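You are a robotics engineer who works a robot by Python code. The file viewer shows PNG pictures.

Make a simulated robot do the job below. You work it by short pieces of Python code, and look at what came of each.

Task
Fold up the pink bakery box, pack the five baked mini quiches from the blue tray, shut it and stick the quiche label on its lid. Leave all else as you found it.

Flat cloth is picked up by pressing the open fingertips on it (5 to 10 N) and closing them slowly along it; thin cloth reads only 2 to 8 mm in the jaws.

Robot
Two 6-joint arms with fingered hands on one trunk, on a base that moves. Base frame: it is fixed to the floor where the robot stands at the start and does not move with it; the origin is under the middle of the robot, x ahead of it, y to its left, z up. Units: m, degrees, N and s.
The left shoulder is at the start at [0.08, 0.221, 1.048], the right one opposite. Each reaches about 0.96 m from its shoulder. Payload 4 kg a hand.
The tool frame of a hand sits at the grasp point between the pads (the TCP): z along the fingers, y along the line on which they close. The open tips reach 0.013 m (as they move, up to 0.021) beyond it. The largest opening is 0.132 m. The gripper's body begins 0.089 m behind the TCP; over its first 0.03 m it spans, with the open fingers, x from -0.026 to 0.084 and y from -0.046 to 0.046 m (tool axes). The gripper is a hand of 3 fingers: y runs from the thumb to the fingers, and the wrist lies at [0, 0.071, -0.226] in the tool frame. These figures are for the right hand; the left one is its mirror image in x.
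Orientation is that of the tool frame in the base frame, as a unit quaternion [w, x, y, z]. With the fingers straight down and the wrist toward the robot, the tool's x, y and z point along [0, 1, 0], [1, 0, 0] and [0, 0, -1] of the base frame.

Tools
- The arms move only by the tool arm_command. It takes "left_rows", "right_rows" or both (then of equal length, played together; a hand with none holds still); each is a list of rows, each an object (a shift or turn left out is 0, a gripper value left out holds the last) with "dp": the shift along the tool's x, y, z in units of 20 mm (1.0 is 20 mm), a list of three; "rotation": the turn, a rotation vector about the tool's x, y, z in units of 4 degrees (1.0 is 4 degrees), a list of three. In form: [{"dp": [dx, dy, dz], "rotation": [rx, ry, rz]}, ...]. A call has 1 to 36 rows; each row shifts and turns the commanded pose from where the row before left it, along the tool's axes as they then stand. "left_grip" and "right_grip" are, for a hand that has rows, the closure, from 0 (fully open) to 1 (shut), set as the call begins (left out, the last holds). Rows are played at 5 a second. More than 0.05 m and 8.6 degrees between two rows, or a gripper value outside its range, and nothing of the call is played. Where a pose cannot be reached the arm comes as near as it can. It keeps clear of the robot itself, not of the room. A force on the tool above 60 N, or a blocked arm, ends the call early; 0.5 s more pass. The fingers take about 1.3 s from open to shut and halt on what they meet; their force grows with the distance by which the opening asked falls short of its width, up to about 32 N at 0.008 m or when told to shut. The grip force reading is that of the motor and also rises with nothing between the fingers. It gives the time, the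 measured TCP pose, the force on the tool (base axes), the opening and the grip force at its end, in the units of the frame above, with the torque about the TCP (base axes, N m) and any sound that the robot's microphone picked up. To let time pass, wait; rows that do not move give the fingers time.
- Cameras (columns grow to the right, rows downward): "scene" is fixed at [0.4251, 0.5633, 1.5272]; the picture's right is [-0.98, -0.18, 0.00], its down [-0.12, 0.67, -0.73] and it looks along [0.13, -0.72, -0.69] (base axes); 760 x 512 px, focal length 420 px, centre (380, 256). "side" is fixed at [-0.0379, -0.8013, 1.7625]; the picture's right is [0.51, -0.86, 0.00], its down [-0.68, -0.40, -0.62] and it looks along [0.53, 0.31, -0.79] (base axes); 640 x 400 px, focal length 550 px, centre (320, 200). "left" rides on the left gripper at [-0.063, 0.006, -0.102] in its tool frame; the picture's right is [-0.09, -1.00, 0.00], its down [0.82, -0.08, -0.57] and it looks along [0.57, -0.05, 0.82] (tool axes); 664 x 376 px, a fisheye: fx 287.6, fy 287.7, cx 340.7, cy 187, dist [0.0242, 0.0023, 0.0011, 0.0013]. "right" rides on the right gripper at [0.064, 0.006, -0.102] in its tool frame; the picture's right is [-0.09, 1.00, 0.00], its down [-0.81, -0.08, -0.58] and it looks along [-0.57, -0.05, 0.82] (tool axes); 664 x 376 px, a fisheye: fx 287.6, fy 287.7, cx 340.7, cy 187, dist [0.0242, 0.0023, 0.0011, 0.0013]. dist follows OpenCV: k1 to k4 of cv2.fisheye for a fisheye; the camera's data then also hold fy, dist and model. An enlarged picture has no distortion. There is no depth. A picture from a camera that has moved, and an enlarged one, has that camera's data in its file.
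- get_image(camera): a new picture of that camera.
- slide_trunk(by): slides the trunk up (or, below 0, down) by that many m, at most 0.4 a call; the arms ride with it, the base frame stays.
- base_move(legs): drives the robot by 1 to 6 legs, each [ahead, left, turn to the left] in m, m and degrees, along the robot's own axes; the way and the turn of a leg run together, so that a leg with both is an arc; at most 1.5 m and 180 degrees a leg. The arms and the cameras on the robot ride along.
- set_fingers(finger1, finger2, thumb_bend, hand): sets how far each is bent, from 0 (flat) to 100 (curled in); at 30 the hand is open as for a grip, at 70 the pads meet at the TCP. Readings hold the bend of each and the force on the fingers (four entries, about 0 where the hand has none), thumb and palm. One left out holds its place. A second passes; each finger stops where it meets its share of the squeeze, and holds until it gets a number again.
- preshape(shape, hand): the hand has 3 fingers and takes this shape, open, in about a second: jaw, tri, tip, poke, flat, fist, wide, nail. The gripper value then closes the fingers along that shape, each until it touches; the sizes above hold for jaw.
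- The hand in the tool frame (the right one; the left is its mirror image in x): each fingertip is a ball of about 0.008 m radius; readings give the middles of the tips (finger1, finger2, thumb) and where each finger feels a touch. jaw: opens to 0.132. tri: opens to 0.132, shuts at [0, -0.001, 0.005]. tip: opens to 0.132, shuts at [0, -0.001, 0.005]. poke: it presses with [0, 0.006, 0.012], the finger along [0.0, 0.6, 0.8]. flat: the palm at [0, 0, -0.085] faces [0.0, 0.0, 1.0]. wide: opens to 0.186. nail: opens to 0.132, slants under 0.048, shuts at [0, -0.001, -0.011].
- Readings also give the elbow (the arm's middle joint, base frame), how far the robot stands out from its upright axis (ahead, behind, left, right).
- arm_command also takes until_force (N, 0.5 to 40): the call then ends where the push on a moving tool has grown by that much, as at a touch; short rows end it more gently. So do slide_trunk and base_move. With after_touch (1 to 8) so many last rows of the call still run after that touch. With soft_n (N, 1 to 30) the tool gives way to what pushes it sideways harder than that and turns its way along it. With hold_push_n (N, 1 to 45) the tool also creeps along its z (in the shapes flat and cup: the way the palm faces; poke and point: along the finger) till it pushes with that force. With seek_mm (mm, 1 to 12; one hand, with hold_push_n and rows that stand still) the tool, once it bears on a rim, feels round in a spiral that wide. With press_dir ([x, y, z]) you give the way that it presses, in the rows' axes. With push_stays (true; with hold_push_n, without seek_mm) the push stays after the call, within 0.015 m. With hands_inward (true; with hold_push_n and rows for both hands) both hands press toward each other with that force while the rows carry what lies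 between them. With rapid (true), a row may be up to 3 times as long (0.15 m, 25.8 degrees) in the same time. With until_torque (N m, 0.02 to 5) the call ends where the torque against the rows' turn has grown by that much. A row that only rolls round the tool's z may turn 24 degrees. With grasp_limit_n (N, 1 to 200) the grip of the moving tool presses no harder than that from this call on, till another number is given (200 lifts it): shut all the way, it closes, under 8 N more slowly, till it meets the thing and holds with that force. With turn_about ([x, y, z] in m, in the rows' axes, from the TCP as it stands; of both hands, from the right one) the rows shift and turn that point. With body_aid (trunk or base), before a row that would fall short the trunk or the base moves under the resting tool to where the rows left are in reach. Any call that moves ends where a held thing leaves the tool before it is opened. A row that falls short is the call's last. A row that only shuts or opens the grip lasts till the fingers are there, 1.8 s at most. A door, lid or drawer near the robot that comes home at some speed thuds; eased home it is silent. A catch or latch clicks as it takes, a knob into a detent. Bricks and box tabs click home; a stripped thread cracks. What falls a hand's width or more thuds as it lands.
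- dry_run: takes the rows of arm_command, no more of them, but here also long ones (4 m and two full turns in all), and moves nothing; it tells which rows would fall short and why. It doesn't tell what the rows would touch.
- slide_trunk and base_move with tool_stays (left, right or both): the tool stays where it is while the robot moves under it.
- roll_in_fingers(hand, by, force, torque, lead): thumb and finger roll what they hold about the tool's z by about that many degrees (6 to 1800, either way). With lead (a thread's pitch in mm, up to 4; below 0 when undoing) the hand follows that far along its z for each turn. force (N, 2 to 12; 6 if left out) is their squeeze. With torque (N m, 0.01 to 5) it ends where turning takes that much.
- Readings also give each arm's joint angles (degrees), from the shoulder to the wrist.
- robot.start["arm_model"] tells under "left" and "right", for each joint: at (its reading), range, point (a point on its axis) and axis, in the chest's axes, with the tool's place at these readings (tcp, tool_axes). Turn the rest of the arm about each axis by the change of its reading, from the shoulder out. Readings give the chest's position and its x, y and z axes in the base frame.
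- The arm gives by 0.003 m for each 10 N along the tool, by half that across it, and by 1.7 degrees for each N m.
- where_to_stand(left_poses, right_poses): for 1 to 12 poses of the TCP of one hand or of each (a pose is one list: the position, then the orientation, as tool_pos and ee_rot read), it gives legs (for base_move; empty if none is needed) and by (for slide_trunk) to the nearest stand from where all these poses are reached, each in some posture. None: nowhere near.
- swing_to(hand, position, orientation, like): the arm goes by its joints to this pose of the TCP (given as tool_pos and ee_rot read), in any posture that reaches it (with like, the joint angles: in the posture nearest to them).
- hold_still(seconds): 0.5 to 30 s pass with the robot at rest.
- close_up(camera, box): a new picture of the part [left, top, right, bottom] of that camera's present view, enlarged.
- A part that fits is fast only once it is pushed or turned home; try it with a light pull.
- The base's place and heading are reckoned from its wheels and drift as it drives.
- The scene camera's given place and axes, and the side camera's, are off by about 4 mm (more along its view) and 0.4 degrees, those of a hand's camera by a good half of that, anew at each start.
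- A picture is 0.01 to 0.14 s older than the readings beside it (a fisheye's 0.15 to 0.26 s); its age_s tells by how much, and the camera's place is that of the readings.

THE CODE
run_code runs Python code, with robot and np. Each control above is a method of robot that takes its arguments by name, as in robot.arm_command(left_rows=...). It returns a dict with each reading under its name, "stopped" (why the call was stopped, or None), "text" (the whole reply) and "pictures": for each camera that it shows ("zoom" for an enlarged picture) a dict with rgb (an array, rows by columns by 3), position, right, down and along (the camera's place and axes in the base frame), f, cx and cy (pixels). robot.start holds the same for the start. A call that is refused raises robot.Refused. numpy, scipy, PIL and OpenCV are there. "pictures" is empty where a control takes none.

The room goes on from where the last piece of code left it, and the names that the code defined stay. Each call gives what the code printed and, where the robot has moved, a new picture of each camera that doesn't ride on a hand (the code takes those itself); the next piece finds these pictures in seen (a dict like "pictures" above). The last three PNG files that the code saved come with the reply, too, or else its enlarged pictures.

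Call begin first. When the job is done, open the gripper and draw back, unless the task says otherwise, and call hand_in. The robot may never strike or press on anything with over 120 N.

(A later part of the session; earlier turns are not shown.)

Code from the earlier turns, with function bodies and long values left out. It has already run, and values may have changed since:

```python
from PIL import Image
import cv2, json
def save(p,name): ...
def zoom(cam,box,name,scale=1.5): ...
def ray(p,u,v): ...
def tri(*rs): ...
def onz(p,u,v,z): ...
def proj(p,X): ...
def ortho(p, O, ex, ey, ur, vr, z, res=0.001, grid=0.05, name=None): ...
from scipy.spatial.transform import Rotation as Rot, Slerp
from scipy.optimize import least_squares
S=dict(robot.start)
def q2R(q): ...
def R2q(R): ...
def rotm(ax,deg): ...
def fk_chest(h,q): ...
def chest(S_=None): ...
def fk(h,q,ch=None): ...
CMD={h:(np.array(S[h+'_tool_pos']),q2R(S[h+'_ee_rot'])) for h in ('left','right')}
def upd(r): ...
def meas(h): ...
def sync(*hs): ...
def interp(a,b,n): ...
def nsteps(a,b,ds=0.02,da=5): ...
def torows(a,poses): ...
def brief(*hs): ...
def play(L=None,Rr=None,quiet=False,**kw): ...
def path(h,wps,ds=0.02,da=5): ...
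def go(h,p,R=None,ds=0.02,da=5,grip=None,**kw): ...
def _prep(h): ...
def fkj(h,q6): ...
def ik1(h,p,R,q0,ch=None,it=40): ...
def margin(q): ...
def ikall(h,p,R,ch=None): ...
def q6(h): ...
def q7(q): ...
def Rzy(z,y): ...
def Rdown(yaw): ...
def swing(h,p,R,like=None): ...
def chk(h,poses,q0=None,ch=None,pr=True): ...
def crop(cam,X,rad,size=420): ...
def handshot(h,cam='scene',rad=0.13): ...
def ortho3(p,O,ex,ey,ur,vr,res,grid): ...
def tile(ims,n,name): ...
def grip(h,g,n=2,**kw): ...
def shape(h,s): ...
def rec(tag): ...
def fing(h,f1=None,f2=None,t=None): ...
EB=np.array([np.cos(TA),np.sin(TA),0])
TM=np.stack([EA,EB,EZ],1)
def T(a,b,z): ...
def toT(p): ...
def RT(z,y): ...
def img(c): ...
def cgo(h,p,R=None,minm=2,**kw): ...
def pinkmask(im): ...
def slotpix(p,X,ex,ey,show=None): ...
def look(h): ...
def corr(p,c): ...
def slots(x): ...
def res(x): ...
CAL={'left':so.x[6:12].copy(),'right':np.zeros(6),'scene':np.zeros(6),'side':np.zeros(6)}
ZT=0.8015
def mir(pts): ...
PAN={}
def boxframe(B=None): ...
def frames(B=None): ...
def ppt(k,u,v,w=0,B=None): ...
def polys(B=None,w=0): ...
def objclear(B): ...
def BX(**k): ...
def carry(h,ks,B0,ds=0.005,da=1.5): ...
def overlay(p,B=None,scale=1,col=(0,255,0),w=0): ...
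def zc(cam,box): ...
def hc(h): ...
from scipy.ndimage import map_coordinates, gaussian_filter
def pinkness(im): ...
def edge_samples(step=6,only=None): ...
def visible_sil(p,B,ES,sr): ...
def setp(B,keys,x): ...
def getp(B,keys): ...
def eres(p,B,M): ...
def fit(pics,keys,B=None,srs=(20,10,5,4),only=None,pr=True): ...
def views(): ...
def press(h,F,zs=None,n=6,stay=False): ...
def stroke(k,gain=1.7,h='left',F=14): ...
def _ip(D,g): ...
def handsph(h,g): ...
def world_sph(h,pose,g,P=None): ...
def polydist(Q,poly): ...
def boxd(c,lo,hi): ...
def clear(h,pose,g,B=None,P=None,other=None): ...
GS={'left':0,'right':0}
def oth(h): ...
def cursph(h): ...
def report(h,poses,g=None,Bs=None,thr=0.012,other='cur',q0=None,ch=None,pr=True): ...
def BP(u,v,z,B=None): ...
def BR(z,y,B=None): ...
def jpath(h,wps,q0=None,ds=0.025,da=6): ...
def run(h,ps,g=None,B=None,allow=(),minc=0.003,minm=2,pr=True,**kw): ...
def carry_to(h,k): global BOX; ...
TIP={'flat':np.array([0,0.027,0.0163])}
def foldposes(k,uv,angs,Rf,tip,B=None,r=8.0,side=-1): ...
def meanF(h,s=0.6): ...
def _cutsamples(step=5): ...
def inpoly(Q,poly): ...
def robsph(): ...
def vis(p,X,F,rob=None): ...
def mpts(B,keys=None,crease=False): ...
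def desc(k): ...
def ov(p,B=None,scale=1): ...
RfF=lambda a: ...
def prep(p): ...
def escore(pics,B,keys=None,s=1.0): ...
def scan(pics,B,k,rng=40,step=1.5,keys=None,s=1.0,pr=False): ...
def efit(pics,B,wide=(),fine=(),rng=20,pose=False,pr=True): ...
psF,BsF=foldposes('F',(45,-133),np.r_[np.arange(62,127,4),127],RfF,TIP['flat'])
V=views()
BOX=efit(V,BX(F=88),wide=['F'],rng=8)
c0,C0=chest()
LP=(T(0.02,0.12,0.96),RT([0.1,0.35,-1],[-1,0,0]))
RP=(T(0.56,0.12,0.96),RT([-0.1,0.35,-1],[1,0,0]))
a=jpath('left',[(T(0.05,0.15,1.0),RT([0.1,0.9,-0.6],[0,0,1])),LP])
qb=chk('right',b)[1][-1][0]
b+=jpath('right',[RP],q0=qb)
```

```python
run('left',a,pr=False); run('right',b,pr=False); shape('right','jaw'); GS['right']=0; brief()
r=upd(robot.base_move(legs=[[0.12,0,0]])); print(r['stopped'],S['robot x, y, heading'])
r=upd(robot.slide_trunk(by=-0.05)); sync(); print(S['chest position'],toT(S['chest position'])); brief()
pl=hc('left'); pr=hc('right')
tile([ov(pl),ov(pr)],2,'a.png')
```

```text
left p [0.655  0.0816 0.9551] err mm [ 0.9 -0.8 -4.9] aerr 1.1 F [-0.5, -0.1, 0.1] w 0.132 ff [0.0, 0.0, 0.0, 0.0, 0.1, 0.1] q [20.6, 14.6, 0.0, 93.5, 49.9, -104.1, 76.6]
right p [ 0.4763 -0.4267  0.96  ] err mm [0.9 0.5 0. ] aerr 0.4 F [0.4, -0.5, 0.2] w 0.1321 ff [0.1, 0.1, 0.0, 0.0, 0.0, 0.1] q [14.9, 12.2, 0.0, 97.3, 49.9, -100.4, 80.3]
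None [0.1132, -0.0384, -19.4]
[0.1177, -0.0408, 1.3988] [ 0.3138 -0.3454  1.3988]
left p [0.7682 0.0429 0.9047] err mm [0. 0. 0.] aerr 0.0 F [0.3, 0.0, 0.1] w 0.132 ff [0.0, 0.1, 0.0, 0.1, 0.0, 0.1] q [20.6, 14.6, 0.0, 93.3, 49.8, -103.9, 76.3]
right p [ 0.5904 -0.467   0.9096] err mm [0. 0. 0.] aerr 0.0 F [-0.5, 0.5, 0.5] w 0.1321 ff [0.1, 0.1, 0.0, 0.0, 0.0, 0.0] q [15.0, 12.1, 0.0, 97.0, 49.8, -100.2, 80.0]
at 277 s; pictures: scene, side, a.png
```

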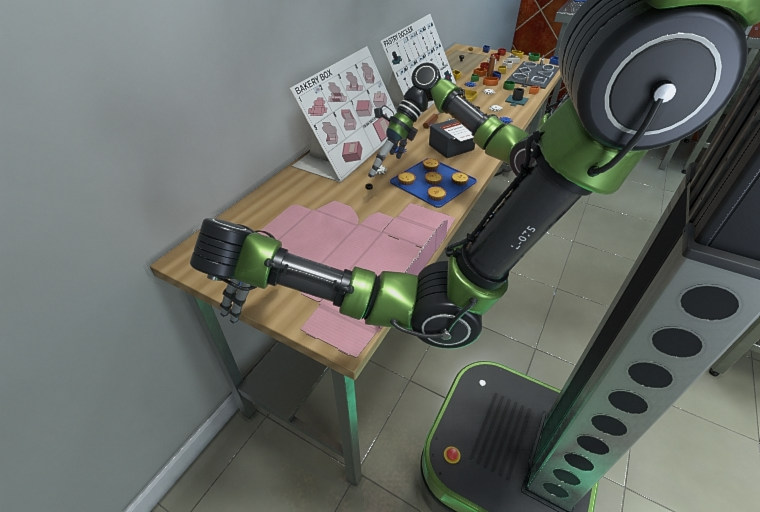

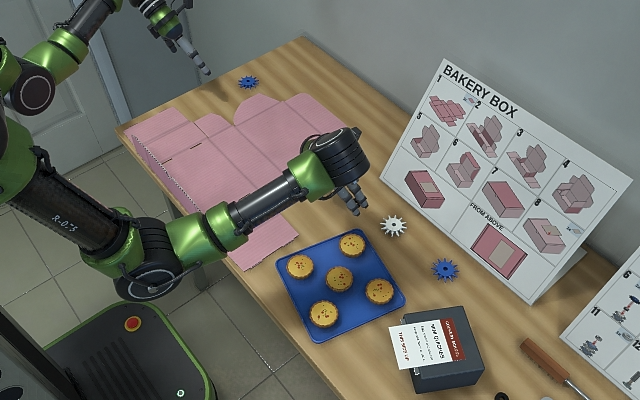

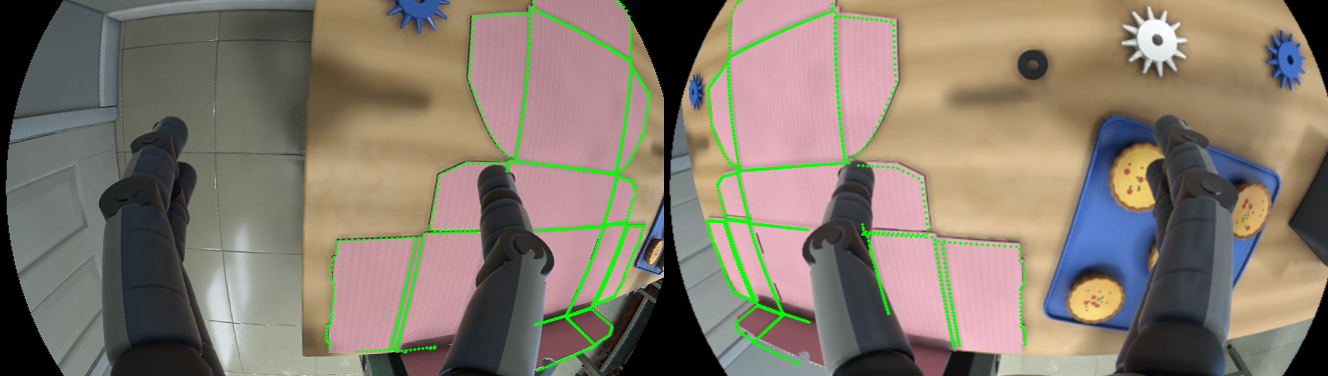

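```python
def goto(h,p,R=None,g=None,fix=True,**kw):
    R=CMD[h][1] if R is None else R; pk={k:kw.pop(k) for k in('ds','da') if k in kw}; kw.setdefault('pr',False)
    r=run(h,path(h,[(p,R)],**pk),g,**kw)
    if fix and not r['stopped']: settle(h)
    return r
def settle(h,tol=0.0015):
    tgt=CMD[h]; m=meas(h)
    if np.linalg.norm(m[0]-tgt[0])>tol or np.degrees(Rot.from_matrix(m[1].T@tgt[1]).magnitude())>0.6:
        if np.linalg.norm(m[0]-tgt[0])>0.012: print('LARGE ERROR',h,m[0]-tgt[0]); sync(h); return
        CMD[h]=m; play(**{('L' if h=='left' else 'Rr'):[tgt,tgt]})
RAW=[]
def snap(h):
    upd(robot.hold_still(seconds=0.5)); p=img(h); p['rob']=robsph(); RAW.append((h,p)); return p
snap('left'); snap('right')
for p,R in((BP(120,150,110),BR([0,0.3,-1],[1,0,0])),(BP(40,110,130),BR([0,0.15,-1],[1,0,0])),(BP(80,120,100),BR([-0.4,0.3,-1],[1,-0.5,0])),(BP(90,160,120),BR([0,0.5,-1],[1,0.5,0]))):
    goto('right',p,R); snap('right')
goto('right',BP(280,140,130),BR([-0.1,0.35,-1],[1,0,0]))
for p,R in((BP(-120,150,110),BR([0,0.3,-1],[-1,0,0])),(BP(-40,110,130),BR([0,0.15,-1],[-1,0,0])),(BP(-80,120,100),BR([0.4,0.3,-1],[-1,-0.5,0]))):
    goto('left',p,R); snap('left')
flat=[k for k in PAN if k not in('F','eFR','eFL')]
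ES=edge_samples(only=flat); x=np.r_[BOX['a']*1000,BOX['b']*1000,BOX['yaw'],CAL['left']*1000,np.zeros(6)]; xl=CAL['left']*1000
def unp(x): return setp(BOX,['a','b','yaw'],x[:3]),{'left':x[3:9]/1000,'right':x[9:15]/1000}
for sr in(8,5,4):
    B,C=unp(x); Ms=[]
    for h,p in RAW:
        q=corr(p,C[h]); M=visible_sil(q,B,ES,sr); F=frames(B); X=np.array([F[k][0]+F[k][1]@l for k,l,_,_ in M]); ok=vis(q,X,F,p['rob']); Ms.append([m for m,o in zip(M,ok) if o])
    def f(x):
        B,C=unp(x); return np.concatenate([eres(corr(p,C[h]),B,M)/2.5 for (h,p),M in zip(RAW,Ms)]+[(x[3:9]-xl)/np.array([1,1,1,2,2,2]),x[9:]/np.array([2,2,3,4,4,4])])
    so=least_squares(f,x,loss='soft_l1'); x=so.x; print(x,[len(M) for M in Ms],np.median(np.abs(so.fun))*2.5)
B,C=unp(x)
tile([ov(corr(p,C[h]),B) for h,p in RAW[2:8]],2,'a.png')
```

```text
[294.9294  84.3132  -0.4215   1.7294  -0.4163   3.6557   1.5564   1.8767  -1.968   -0.6801   0.7564  -1.9602  -6.8201  -1.3193  -7.4509] [204, 188, 149, 97, 152, 135, 154, 93, 156] 0.5378899133041242
[295.1133  84.5389  -0.4289   1.9785  -0.5958   3.6073   1.7386   1.7575  -1.8731  -0.6773   0.7432  -1.9228  -5.9371  -0.848   -7.9239] [206, 190, 147, 102, 156, 150, 157, 92, 167] 0.5143596907650918
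[295.0925  84.4346  -0.4357   2.0043  -0.536    3.6175   1.6049   1.6319  -1.8328  -0.6803   0.9121  -1.8955  -5.6923  -0.7944  -7.9518] [208, 191, 147, 102, 158, 155, 160, 94, 171] 0.5122303647569924
at 300 s; pictures: scene, side, a.png
```

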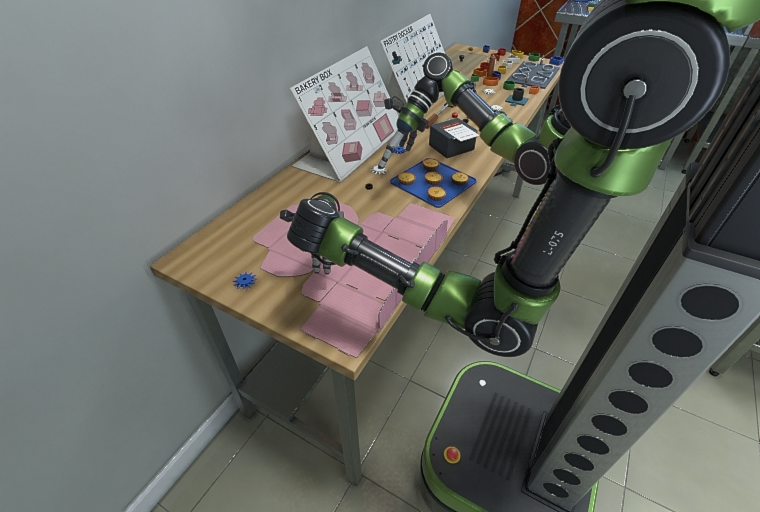

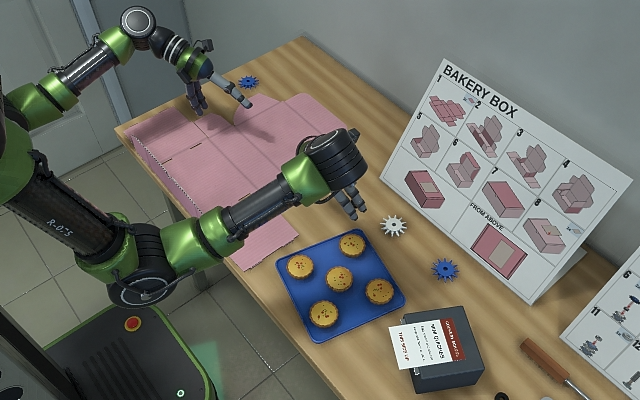

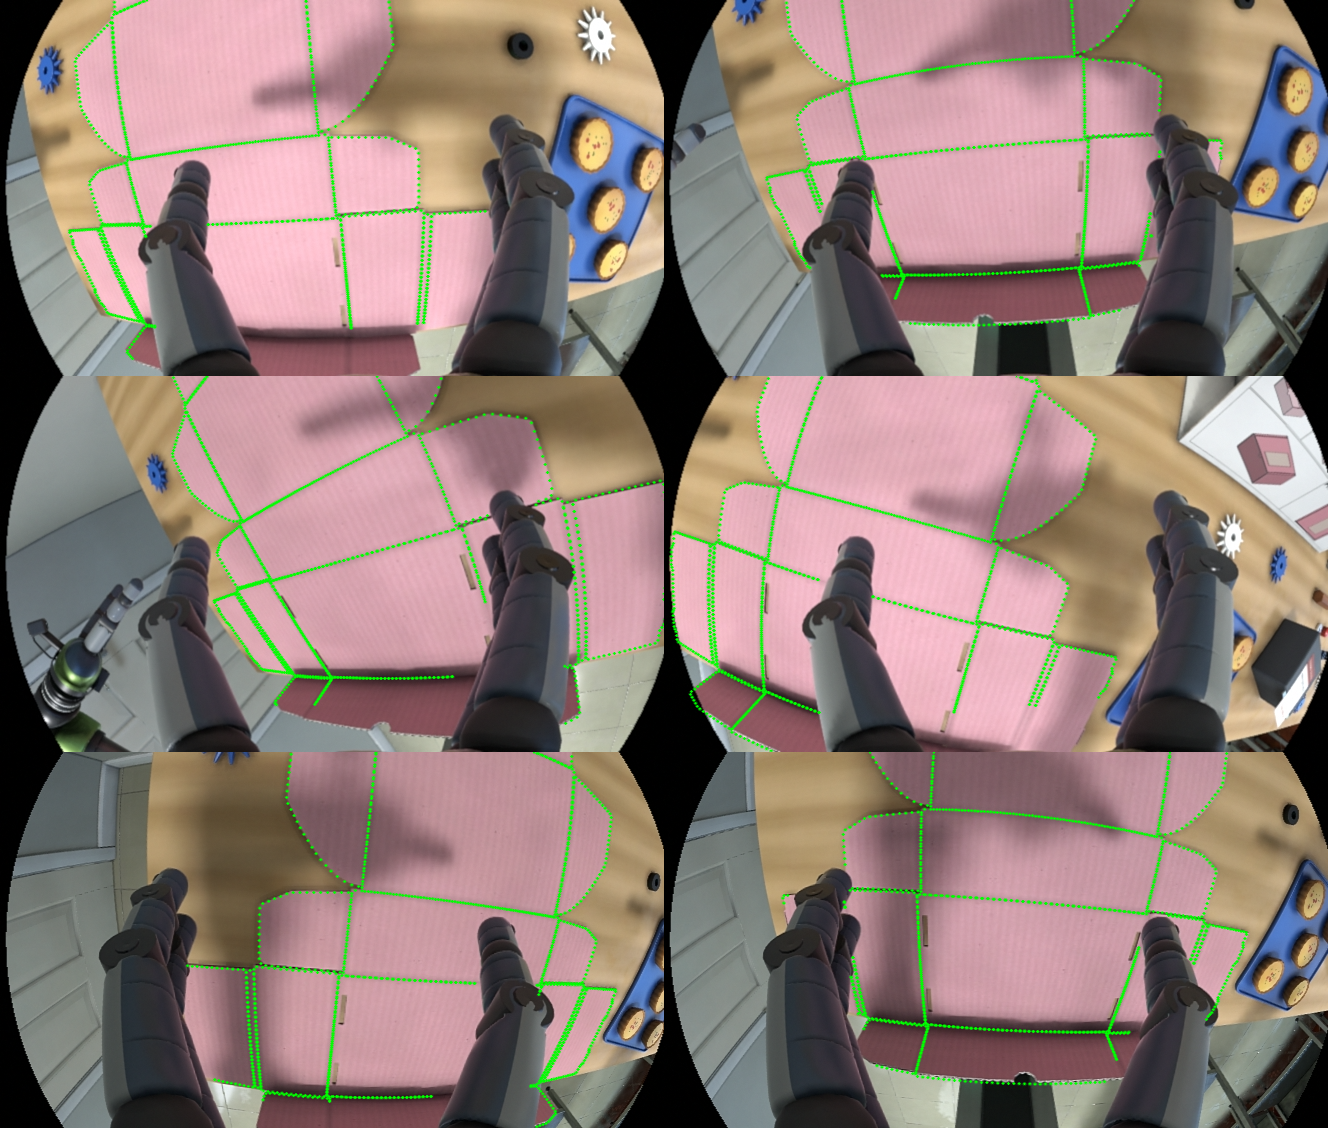

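```python
CAL.update(C); BOX.update(a=B['a'],b=B['b'],yaw=B['yaw'])
RhL=BR([0,0,-1],[-1,0,0])
goto('left',BP(-20,25,60),RhL); goto('left',BP(-20,25,24),RhL); press('left',14,stay=True,n=7); brief('left')
shape('right','nail'); grip('right',0.68,n=6); GS['right']='nail0.7'; print(S['right_fingertips'],S['right_width'])
Rn=BR([0,0,-1],[1,0,0])
goto('right',BP(150,243,50),Rn); goto('right',BP(150,243,12),Rn,allow=('dR','lid','table'))
def hz(h,X,rad,name=None):
    upd(robot.hold_still(seconds=0.5)); p=hc(h); uv=proj(p,X)[0]; rp=rad*p['f']/np.linalg.norm(X-p['position'])
    box=[int(max(0,uv[0]-rp*1.7)),int(max(0,uv[1]-rp)),int(min(664,uv[0]+rp*1.7)),int(min(376,uv[1]+rp))]
    z=corr(robot.close_up(camera=h,box=box)['pictures']['zoom'],CAL[h]); return z
z=hz('right',meas('right')[0]+Rn@[0,0.015,-0.008],0.025); z2=crop('scene',meas('right')[0],0.05)
tile([cv2.resize(z['rgb'],None,fx=1.6,fy=1.6),z2['rgb']],2,'a.png')
```

```text
STOPPED: stopped in row 7 (left hand): the force on the tool changed by as much as was asked; the commanded pose now lies on the row's line, as far along as the tool got
left p [ 0.5597 -0.1533  0.8142] err mm [0. 0. 0.] aerr 0.1 F [-2.5, 1.0, 14.1] w 0.1317 ff [4.6, 2.8, 0.1, 0.1, 7.1, 0.0] q [-16.1, 1.6, 0.0, 97.2, 38.2, -86.7, 107.7]
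[[0.0121, 0.0279, -0.0106], [-0.0121, 0.0296, -0.0111], [-0.0008, -0.03, -0.0124]] 0.0423
at 316 s; pictures: scene, side
```

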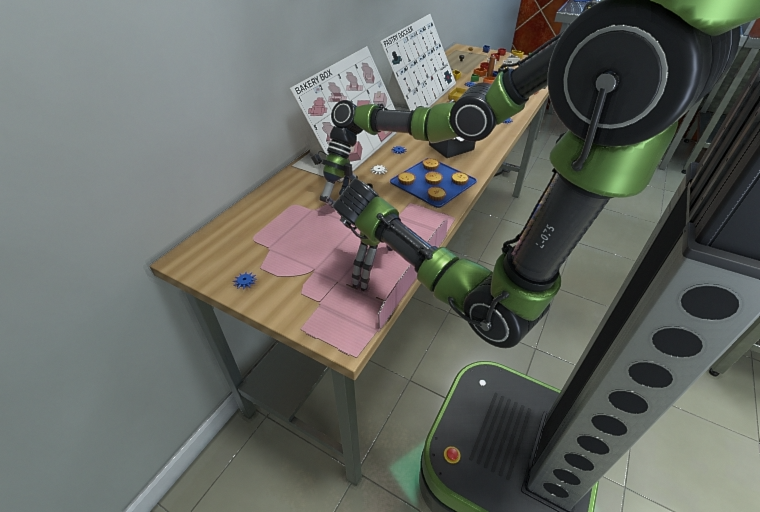

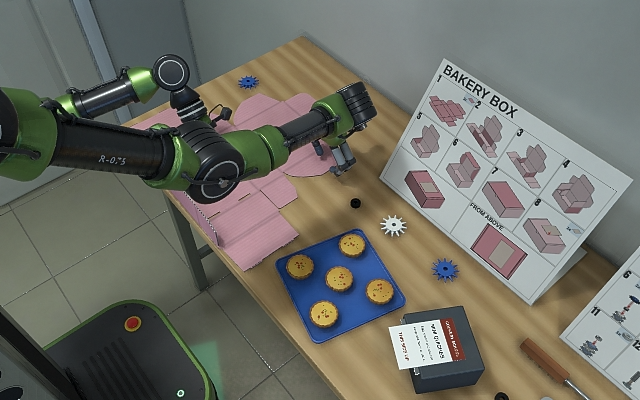

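```python
Image.fromarray(cv2.resize(z['rgb'],None,fx=1.6,fy=1.6,interpolation=cv2.INTER_CUBIC)).save('a.png')
Image.fromarray(crop('side',meas('right')[0],0.04)['rgb']).save('b.png'); brief('right')
```

```text
right p [ 0.7085 -0.3885  0.8142] err mm [ 1.   0.2 -0.6] aerr 0.4 F [0.5, 0.1, 0.4] w 0.0424 ff [0.2, 0.0, 0.0, 0.0, 0.0, 0.0] q [-1.9, 37.7, 0.0, 44.3, 40.5, -82.2, 86.5]
at 316 s; pictures: a.png, b.png
```

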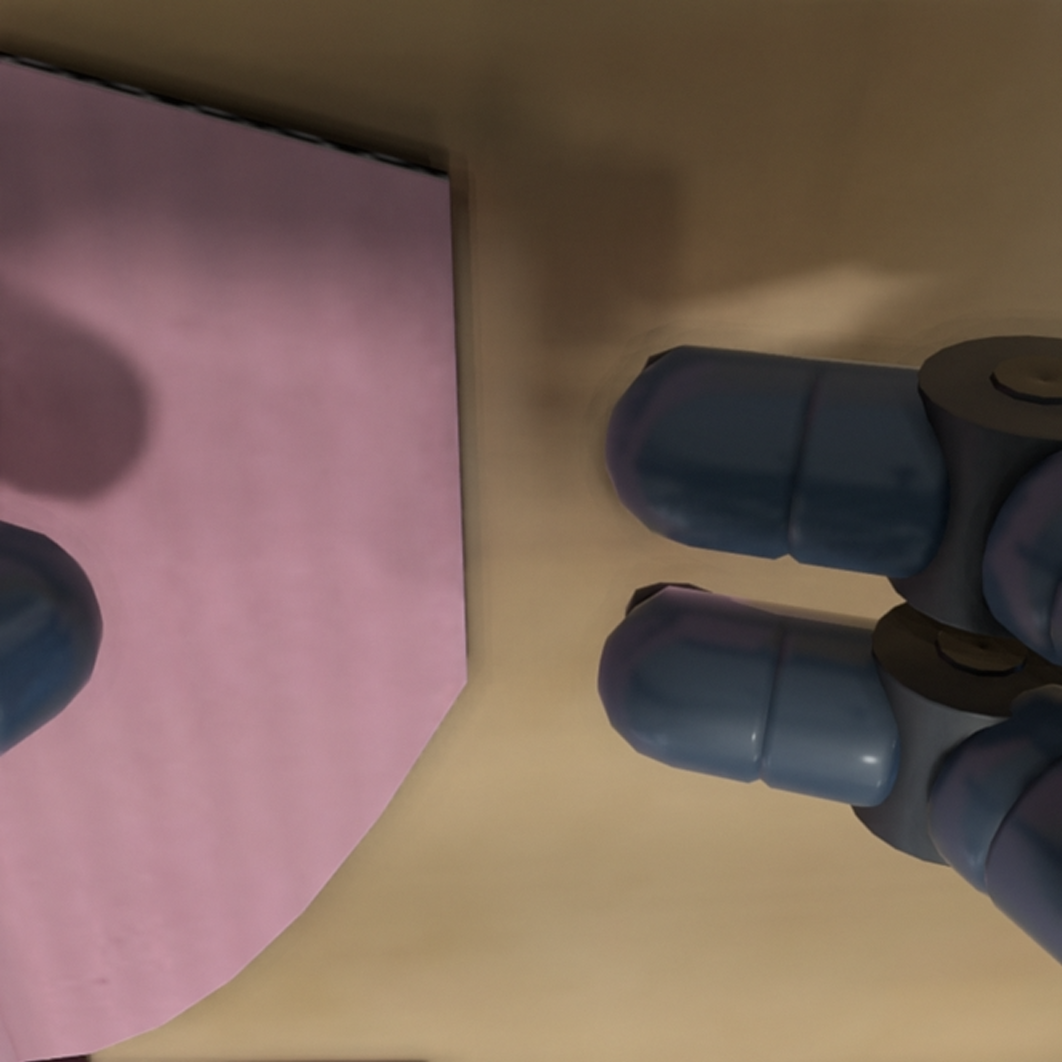

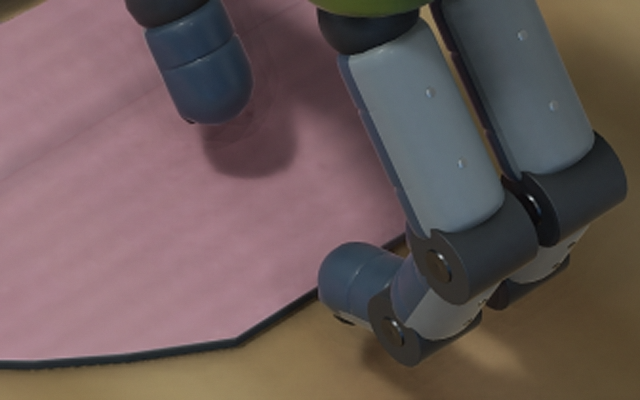

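```python
Rn2=boxframe()[1]@rotm([0,1,0],4)@Rzy([0,0,-1],[1,0,0]); print(Rn2@[0,0.029,-0.011],Rn2@[0,-0.03,-0.0124])
goto('right',BP(148,243,8),Rn2,allow=('dR','lid','table'))
r=go('right',CMD['right'][0]-[0,0,0.012],ds=0.001,until_force=2.0); brief('right'); print(S.get('right_touch'),S['right_fingertips'])
r=play(Rr=[CMD['right']]*4,hold_push_n=3); sync('right'); brief('right'); print(S.get('right_touch'))
ex=boxframe()[1][:,0]
for i in range(6):
    r=play(Rr=path('right',[(CMD['right'][0]-0.003*ex,None)],ds=0.0015)+[(CMD['right'][0]-0.003*ex,CMD['right'][1])]*2,hold_push_n=3); CMD['right']=(np.r_[CMD['right'][0][:2],meas('right')[0][2]],CMD['right'][1])
    p,R=meas('right'); t,Rb=boxframe(); print(np.round((Rb.T@(p+R@np.mean(S['right_fingertips'][:2],0)-t))*1000,1),np.round(TM.T@S['right_wrist_force'],1),S['right_finger forces'],S.get('right_touch'))
    if abs((TM.T@S['right_wrist_force'])[0])>6: break
Image.fromarray(crop('side',meas('right')[0],0.04)['rgb']).save('b.png')
Image.fromarray(hz('right',meas('right')[0]+Rn@[0,0.015,-0.008],0.025)['rgb']).save('a.png')
```

```text
[-0.01   -0.0279  0.009 ] [0.0098 0.0273 0.0145]
STOPPED: stopped in row 12 (right hand): the force on the tool changed by as much as was asked; the commanded pose now lies on the row's line, as far along as the tool got
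right p [ 0.7075 -0.3856  0.8009] err mm [0. 0. 0.] aerr 0.0 F [-0.5, 0.2, -0.3] w 0.0419 ff [0.1, 0.0, 0.0, 0.0, 0.1, 0.0] q [-0.6, 39.5, 0.0, 37.8, 44.7, -80.3, 81.8]
[[0.0113, 0.0018, 0.005], [-0.0113, 0.0023, 0.0048], [0.0, -0.0013, 0.003]] [[0.0121, 0.0279, -0.0106], [-0.0121, 0.0296, -0.0111], [-0.0008, -0.03, -0.0124]]
right p [ 0.709  -0.3873  0.7999] err mm [0. 0. 0.] aerr 0.0 F [-0.1, -1.5, 4.2] w 0.0423 ff [0.6, 0.0, 0.0, 0.1, 3.1, 0.0] q [-0.6, 39.9, 0.0, 37.0, 44.9, -79.9, 81.4]
[[0.012, 0.0252, -0.0028], None, [-0.0001, -0.0303, -0.0018]]
[173.5 242.8   5.6] [ 1.1 -1.3  4. ] [0.0, 0.1, 0.0, 0.1, 4.1, 0.1] [None, None, [0.0005, -0.0304, -0.0003]]
[171.4 243.6   6.2] [ 1.6 -1.1  4.7] [0.0, 0.1, 0.0, 0.0, 4.1, 0.0] [None, None, [-0.0001, -0.0301, -0.0008]]
[167.4 243.8   4.4] [0.2 0.4 4. ] [0.5, 0.0, 0.1, 0.0, 2.8, 0.0] [[0.0118, 0.0244, -0.0028], None, [-0.0007, -0.0314, -0.0002]]
[164.8 243.8   5.5] [ 1.9 -0.6  3.6] [0.5, 0.3, 0.1, 0.0, 3.0, 0.1] [[0.0118, 0.0236, -0.0047], [-0.0118, 0.0247, -0.0053], [-0.0001, -0.0301, -0.0008]]
[167.  243.7   4.8] [ 4.6 -1.7  3.1] [2.3, 2.0, 0.0, 0.1, 0.8, 0.0] [[0.0125, 0.0255, -0.0044], [-0.0124, 0.0263, -0.0055], [0.0, -0.0309, -0.0017]]
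[162.2 244.1   5.1] [6.4 1.2 3.6] [3.7, 3.8, 0.0, 0.0, 0.0, 0.1] [[0.0107, 0.0262, -0.0043], [-0.0119, 0.026, -0.0042], None]
at 329 s; pictures: scene, side, b.png, a.png
```

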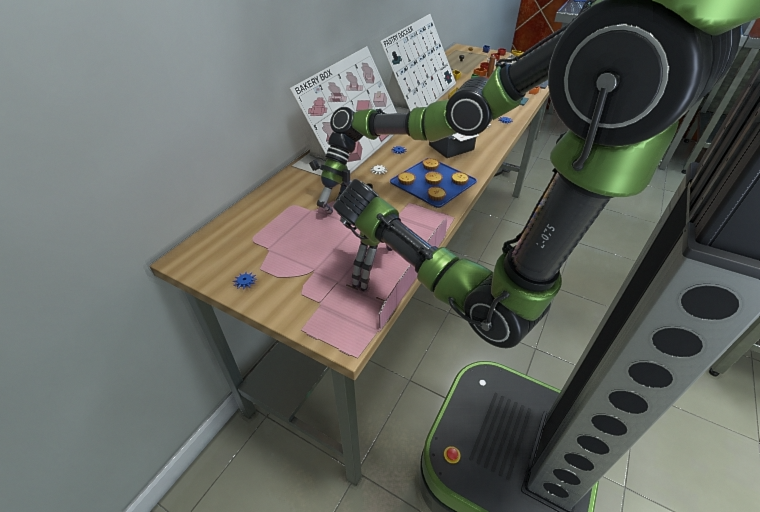

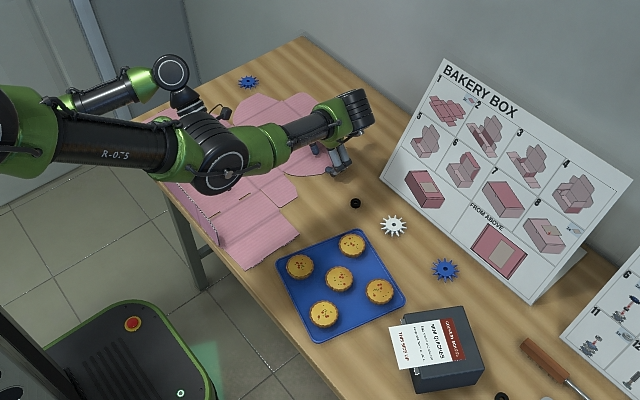

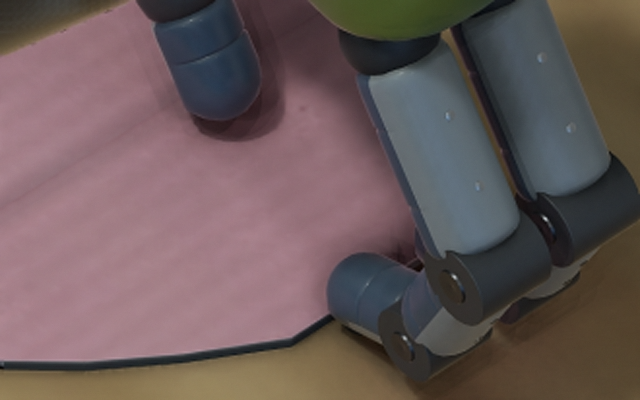

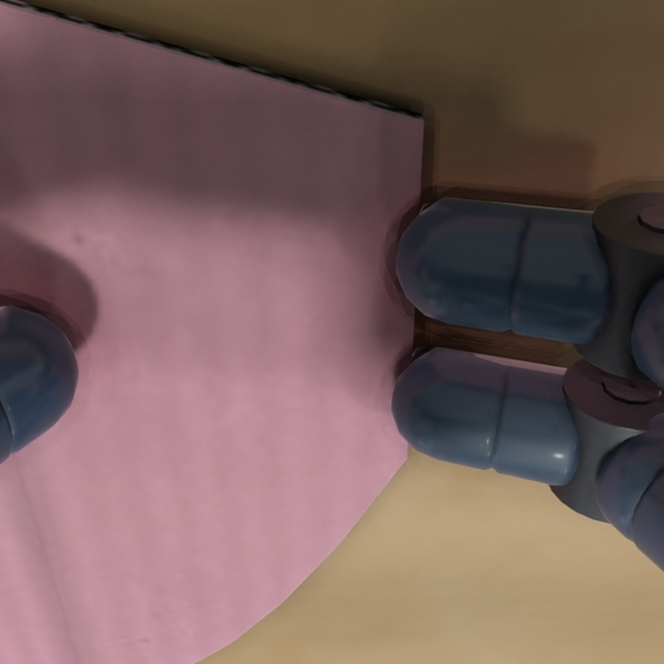

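```python
go('right',CMD['right'][0]+0.008*ex+[0,0,0.004]); goto('right',CMD['right'][0]+[0,0,0.07]-0.03*EB,allow=('dR','lid','table'))
TH_N=np.array([0,-0.030,-0.0005])
for ty in(0,8,15):
  for tx in(5,12):
    R=boxframe()[1]@rotm([1,0,0],ty)@rotm([0,1,0],tx)@Rzy([0,0,-1],[-1,0,0]); p=BP(172,238,-1.3)-R@TH_N
    o=ikall('right',p,R); print(ty,tx,[(np.round(x[0]),round(x[1])) for x in o[:1]],(R@[0.012,0.029,-0.002]-R@TH_N)[2].round(4),(R@[-0.012,0.029,-0.002]-R@TH_N)[2].round(4))
```

```text
0 5 [(array([-14.,  44.,  32., -34., -87., -70.]), 28)] 0.0066 0.0066
0 12 [(array([-11.,  40.,  40., -27., -87., -75.]), 28)] 0.0137 0.0137
8 5 [(array([-15.,  34.,  49., -36., -87., -69.]), 28)] 0.0049 0.0082
8 12 [(array([-12.,  32.,  54., -29., -85., -73.]), 30)] 0.0119 0.0153
15 5 [(array([-16.,  28.,  58., -38., -84., -66.]), 31)] 0.0033 0.0095
15 12 [(array([-13.,  26.,  62., -31., -82., -71.]), 33)] 0.0102 0.0164
at 332 s; pictures: scene, side
```

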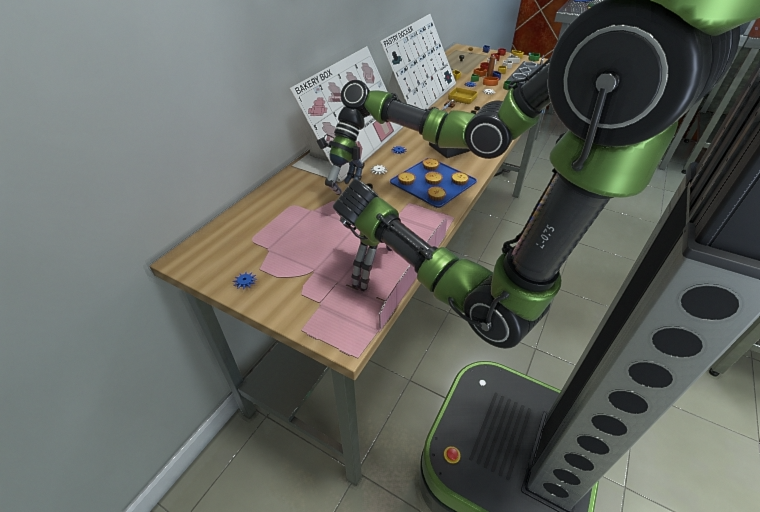

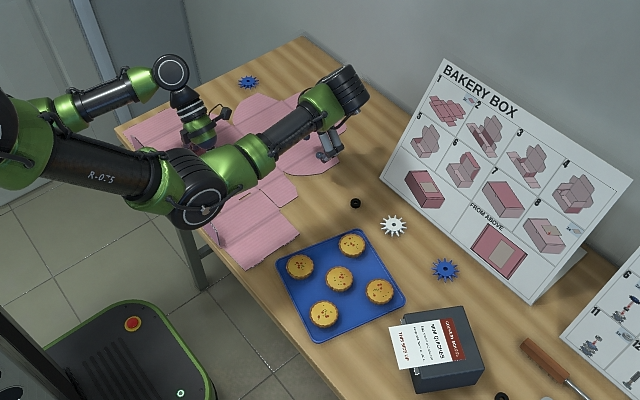

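```python
Rt_=boxframe()[1]@rotm([1,0,0],4)@rotm([0,1,0],16)@Rzy([0,0,-1],[-1,0,0]); pt=BP(170,240,-1.3)-Rt_@TH_N
ps=jpath('right',[(T(0.55,0.22,0.98),RT([0,0.8,-0.6],[0,0,1])),(pt+[0,0,0.06],Rt_)])
run('right',ps); goto('right',pt+[0,0,0.005],Rt_,allow=('dR','lid','table'))
r=go('right',CMD['right'][0]-[0,0,0.010],ds=0.001,until_force=2.5)
def pdir(h,d): return [float(x) for x in CMD[h][1].T@np.array(d,float)]
def inbox(X): t,Rb=boxframe(); return np.round(Rb.T@(np.array(X)-t)*1000,1)
def touches(h):
    p,R=meas(h); return [None if x is None else inbox(p+R@x) for x in (S.get(h+'_touch') or [])]
r=play(Rr=[CMD['right']]*4,hold_push_n=3,press_dir=pdir('right',[0,0,-1])); sync('right'); brief('right'); print(S.get('right_touch'),touches('right'))
for i in range(7):
    tg=(CMD['right'][0]-0.0025*ex,CMD['right'][1])
    r=play(Rr=path('right',[tg],ds=0.0013)+[tg]*2,hold_push_n=3,press_dir=pdir('right',[0,0,-1])); CMD['right']=(np.r_[CMD['right'][0][:2],meas('right')[0][2]],CMD['right'][1])
    p,R=meas('right'); print(inbox(p+R@S['right_fingertips'][2]),np.round(TM.T@S['right_wrist_force'],1),S['right_finger forces'],touches('right'))
    if abs((TM.T@S['right_wrist_force'])[0])>5.5: break
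Image.fromarray(crop('side',meas('right')[0],0.04)['rgb']).save('b.png')
Image.fromarray(hz('right',meas('right')[0]+Rt_@[0,-0.02,-0.008],0.025)['rgb']).save('a.png')
```

```text
right worst margin 6.4 end q [-10.  34.  62. -24. -96. -81.] min elbow z 1.024 min wrist z 1.096 min|q5| 94
   n=34 maxdq=6 near: {}
STOPPED: stopped in row 10 (right hand): the force on the tool changed by as much as was asked; the commanded pose now lies on the row's line, as far along as the tool got
right p [ 0.7076 -0.3796  0.8068] err mm [0. 0. 0.] aerr 0.0 F [-0.3, 0.8, 3.2] w 0.0423 ff [0.0, 0.0, 0.0, 0.1, 3.0, 0.0] q [-10.4, 35.3, 0.0, 49.0, -24.7, -85.8, -75.9]
[None, None, [0.0049, -0.0291, -0.0022]] [None, None, array([169.9, 235.4,  -2.1])]
[171.9 240.1   6.7] [0.8 0.5 4.2] [0.1, 0.0, 0.0, 0.0, 3.8, 0.0] [None, None, array([169.8, 234.8,  -3.5])]
[169.8 240.4   9.7] [1.1 0.2 2.7] [0.0, 0.0, 0.1, 0.0, 2.7, 0.1] [None, None, array([167.7, 235.7,  -0.7])]
[165.  239.7   7.1] [ 0.8 -0.4  2.2] [0.0, 0.1, 0.0, 0.0, 2.9, 0.1] [None, None, array([162.5, 235.5,  -2.8])]
[163.2 239.2   7.5] [ 1.9 -1.   2.9] [0.0, 0.1, 0.0, 0.0, 3.6, 0.0] [None, None, array([160.1, 234.1,  -4.5])]
[160.9 240.    8.7] [ 1.8 -0.4  3. ] [0.0, 0.0, 0.1, 0.0, 3.9, 0.1] [None, None, array([158.5, 236.2,  -1.4])]
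[160.4 238.8   7.3] [ 3.1 -0.1  4. ] [0.0, 0.0, 0.1, 0.1, 4.4, 0.1] [None, None, array([157.1, 238. ,  -1.5])]
[158.3 240.   10.2] [ 5.8 -0.1  2.8] [0.0, 0.0, 0.0, 0.2, 6.9, 0.1] [None, None, array([156.2, 239.1,   0.7])]
at 353 s; pictures: scene, side, b.png, a.png
```

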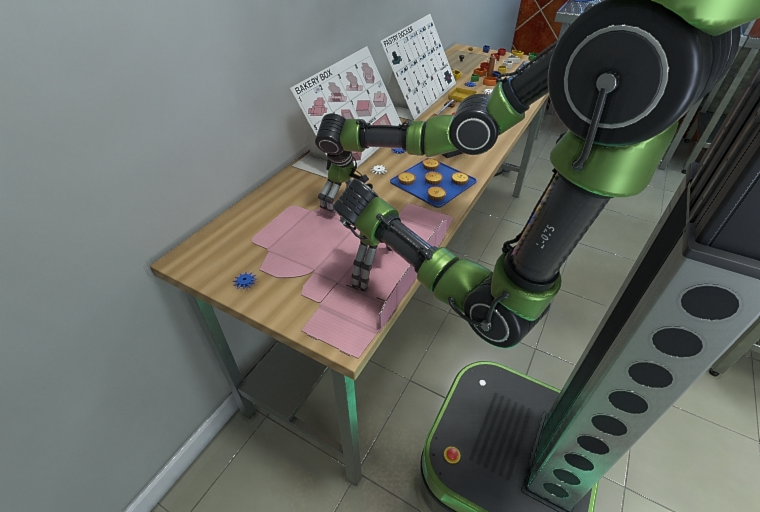

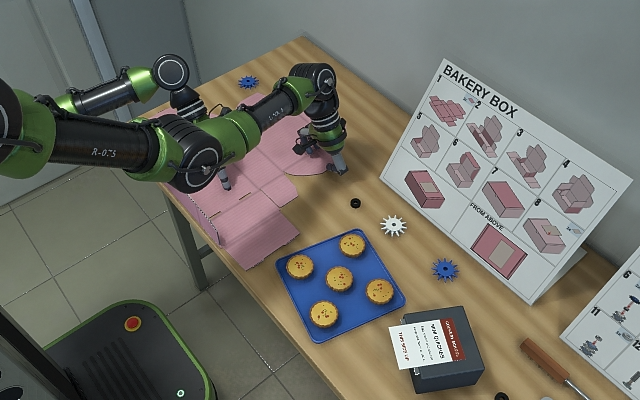

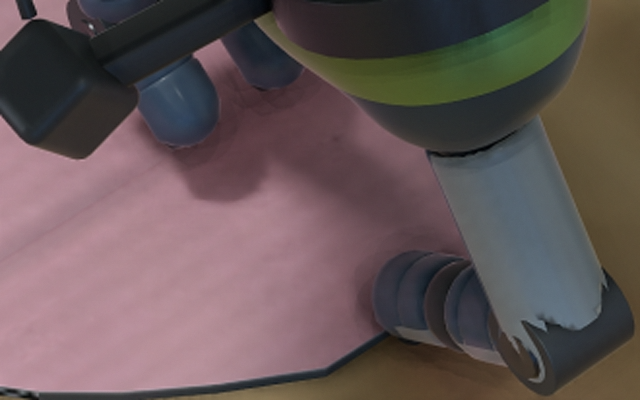

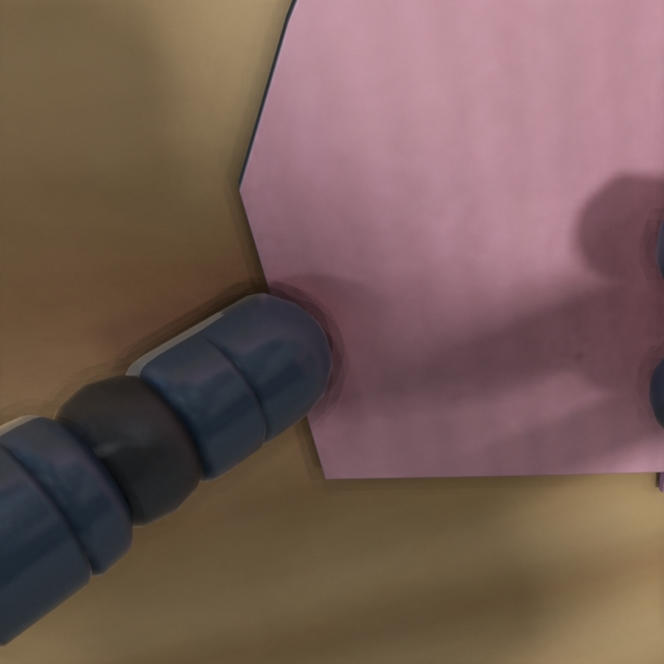

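```python
go('right',CMD['right'][0]+0.010*ex+[0,0,0.004]); goto('right',CMD['right'][0]+[0,0,0.08]+0.06*ex-0.05*EB,allow=('dR','lid','table'))
shape('right','jaw'); GS['right']=0
go('left',CMD['left'][0]+[0,0,0.005]); settle('left')
def allviews(hands=True):
    upd(robot.hold_still(seconds=0.5)); V=list(views())+([hc('left'),hc('right')] if hands else [])
    rb=robsph()
    for v in V: v['rob']=rb
    return V
def show(V,B=None,name='a.png',raw=False): tile([v['rgb'] if raw else ov(v,B) for v in V],2,name)
V=allviews(); BOX=efit(V,BOX,pose=True,fine=['F']); show(V)
```

```text
efit {'a': 293.9, 'b': 85.0, 'yaw': 0.5, 'F': 91.6}
at 359 s; pictures: scene, side, a.png
```

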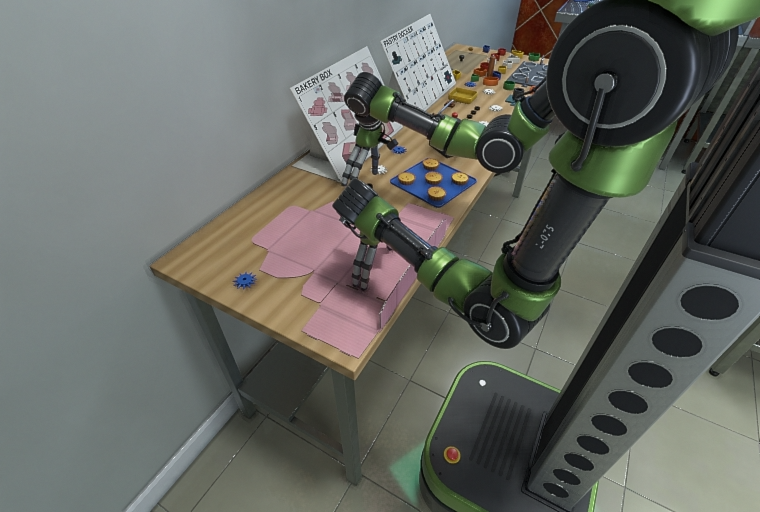

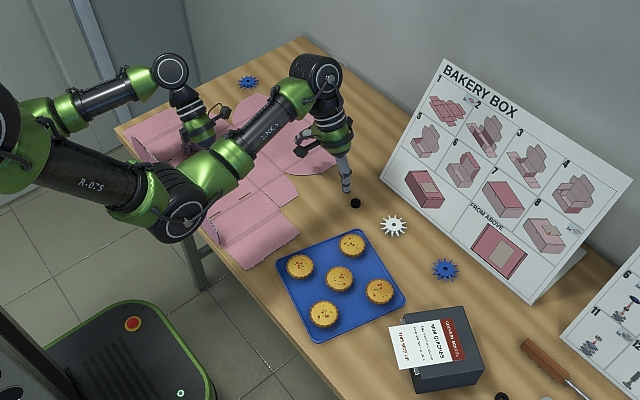

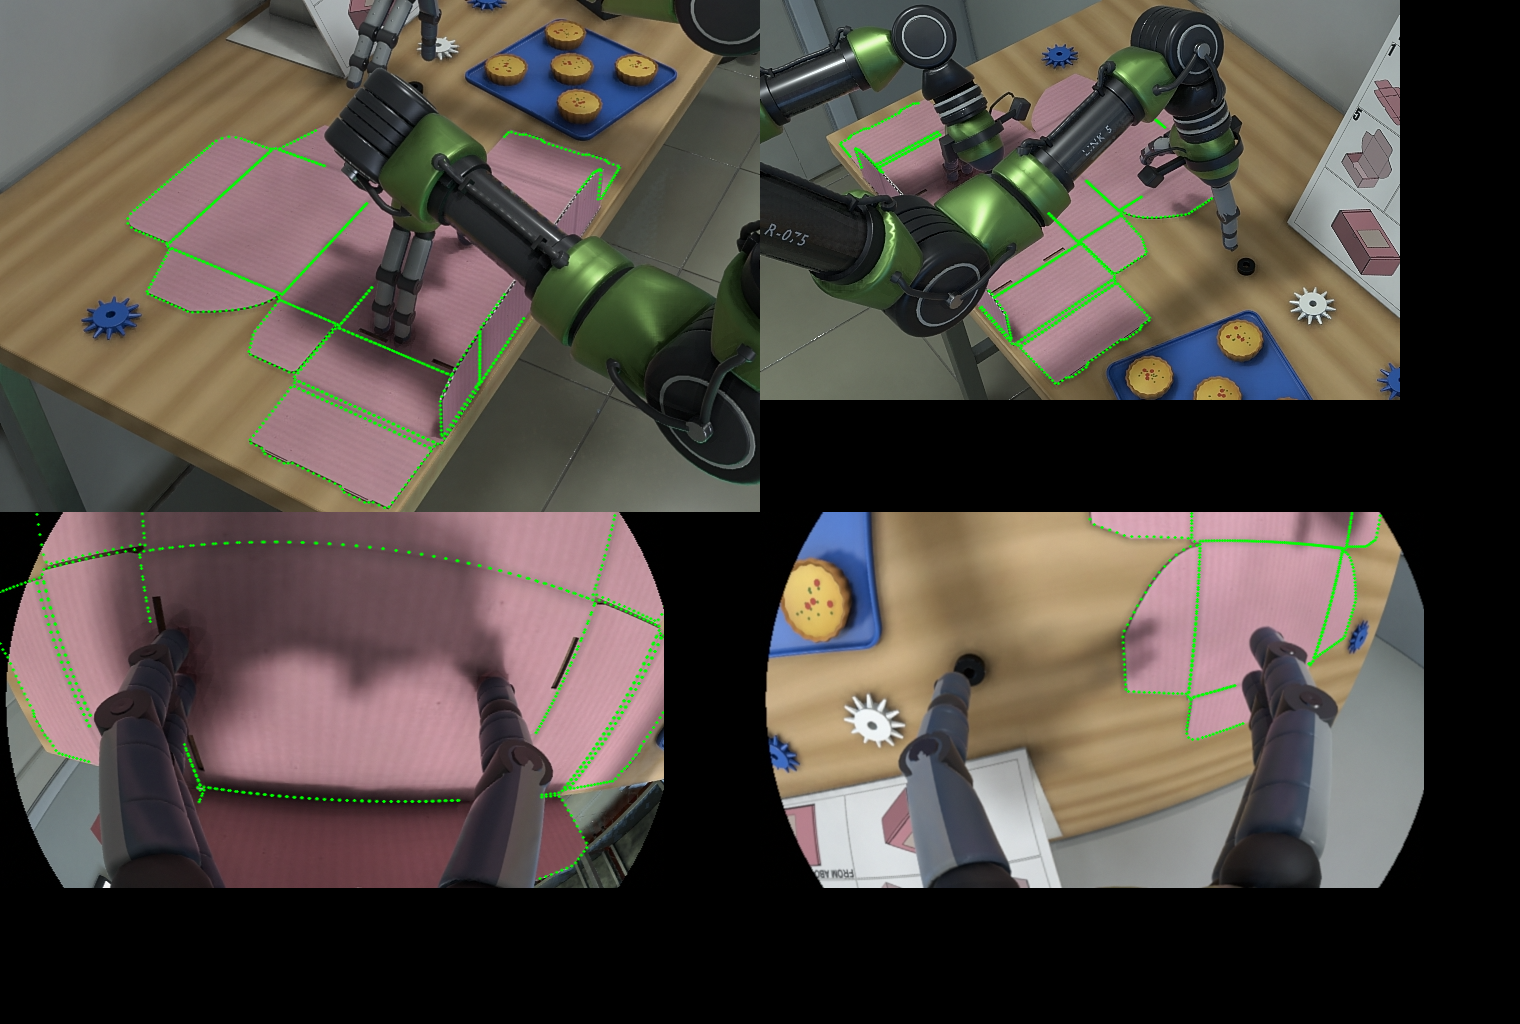

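```python
fing('left',f1=5); print(S['left_fingertips'])
Rpl=TM@rotm([0,0,1],-4.6)@rotm([1,0,0],-4)@Rzy([0,0,-1],[-1,0,0])
ps=path('left',[(BP(0,-45,19),Rpl)]); run('left',ps,allow=('base',)); settle('left')
tgt=T(BOX['a'],0.034-0.0763+0.00135+0.0085+0.006,ZT+0.0205)
ps=path('left',[(tgt,Rpl)],ds=0.004); chk('left',ps); play(L=ps); brief('left')
V=allviews(); BOX=efit(V,BX(b=0.034,yaw=0),wide=['b','a'],rng=12,pose=True,fine=['F']); show(V)
```

```text
[[-0.0122, 0.099, -0.0084], [0.0117, 0.074, 0.0053], [-0.0006, -0.0752, 0.0037]]
left worst margin 24.8 end q [-22.  -4. 105.  39. -90. 113.] min elbow z 1.021 min wrist z 1.045 min|q5| 88
   n=4 maxdq=2 near: {'base': '2 f1_tip @0', 'table': '5 f1_tip @0'}
left worst margin 24.9 end q [-27. -13. 114.  38. -87. 116.] min elbow z 1.021 min wrist z 1.047 min|q5| 87
left p [ 0.4257 -0.1265  0.8219] err mm [ 0.5  1.1 -0.1] aerr 0.4 F [1.2, 0.3, -0.8] w 0.1604 ff [0.0, 0.0, 0.1, 0.0, 0.2, 0.0] q [-26.1, -13.7, 0.0, 113.6, 38.5, -86.9, 115.5]
efit {'a': 294.8, 'b': 34.0, 'yaw': -0.3, 'F': 89.3}
at 366 s; pictures: scene, side, a.png
```

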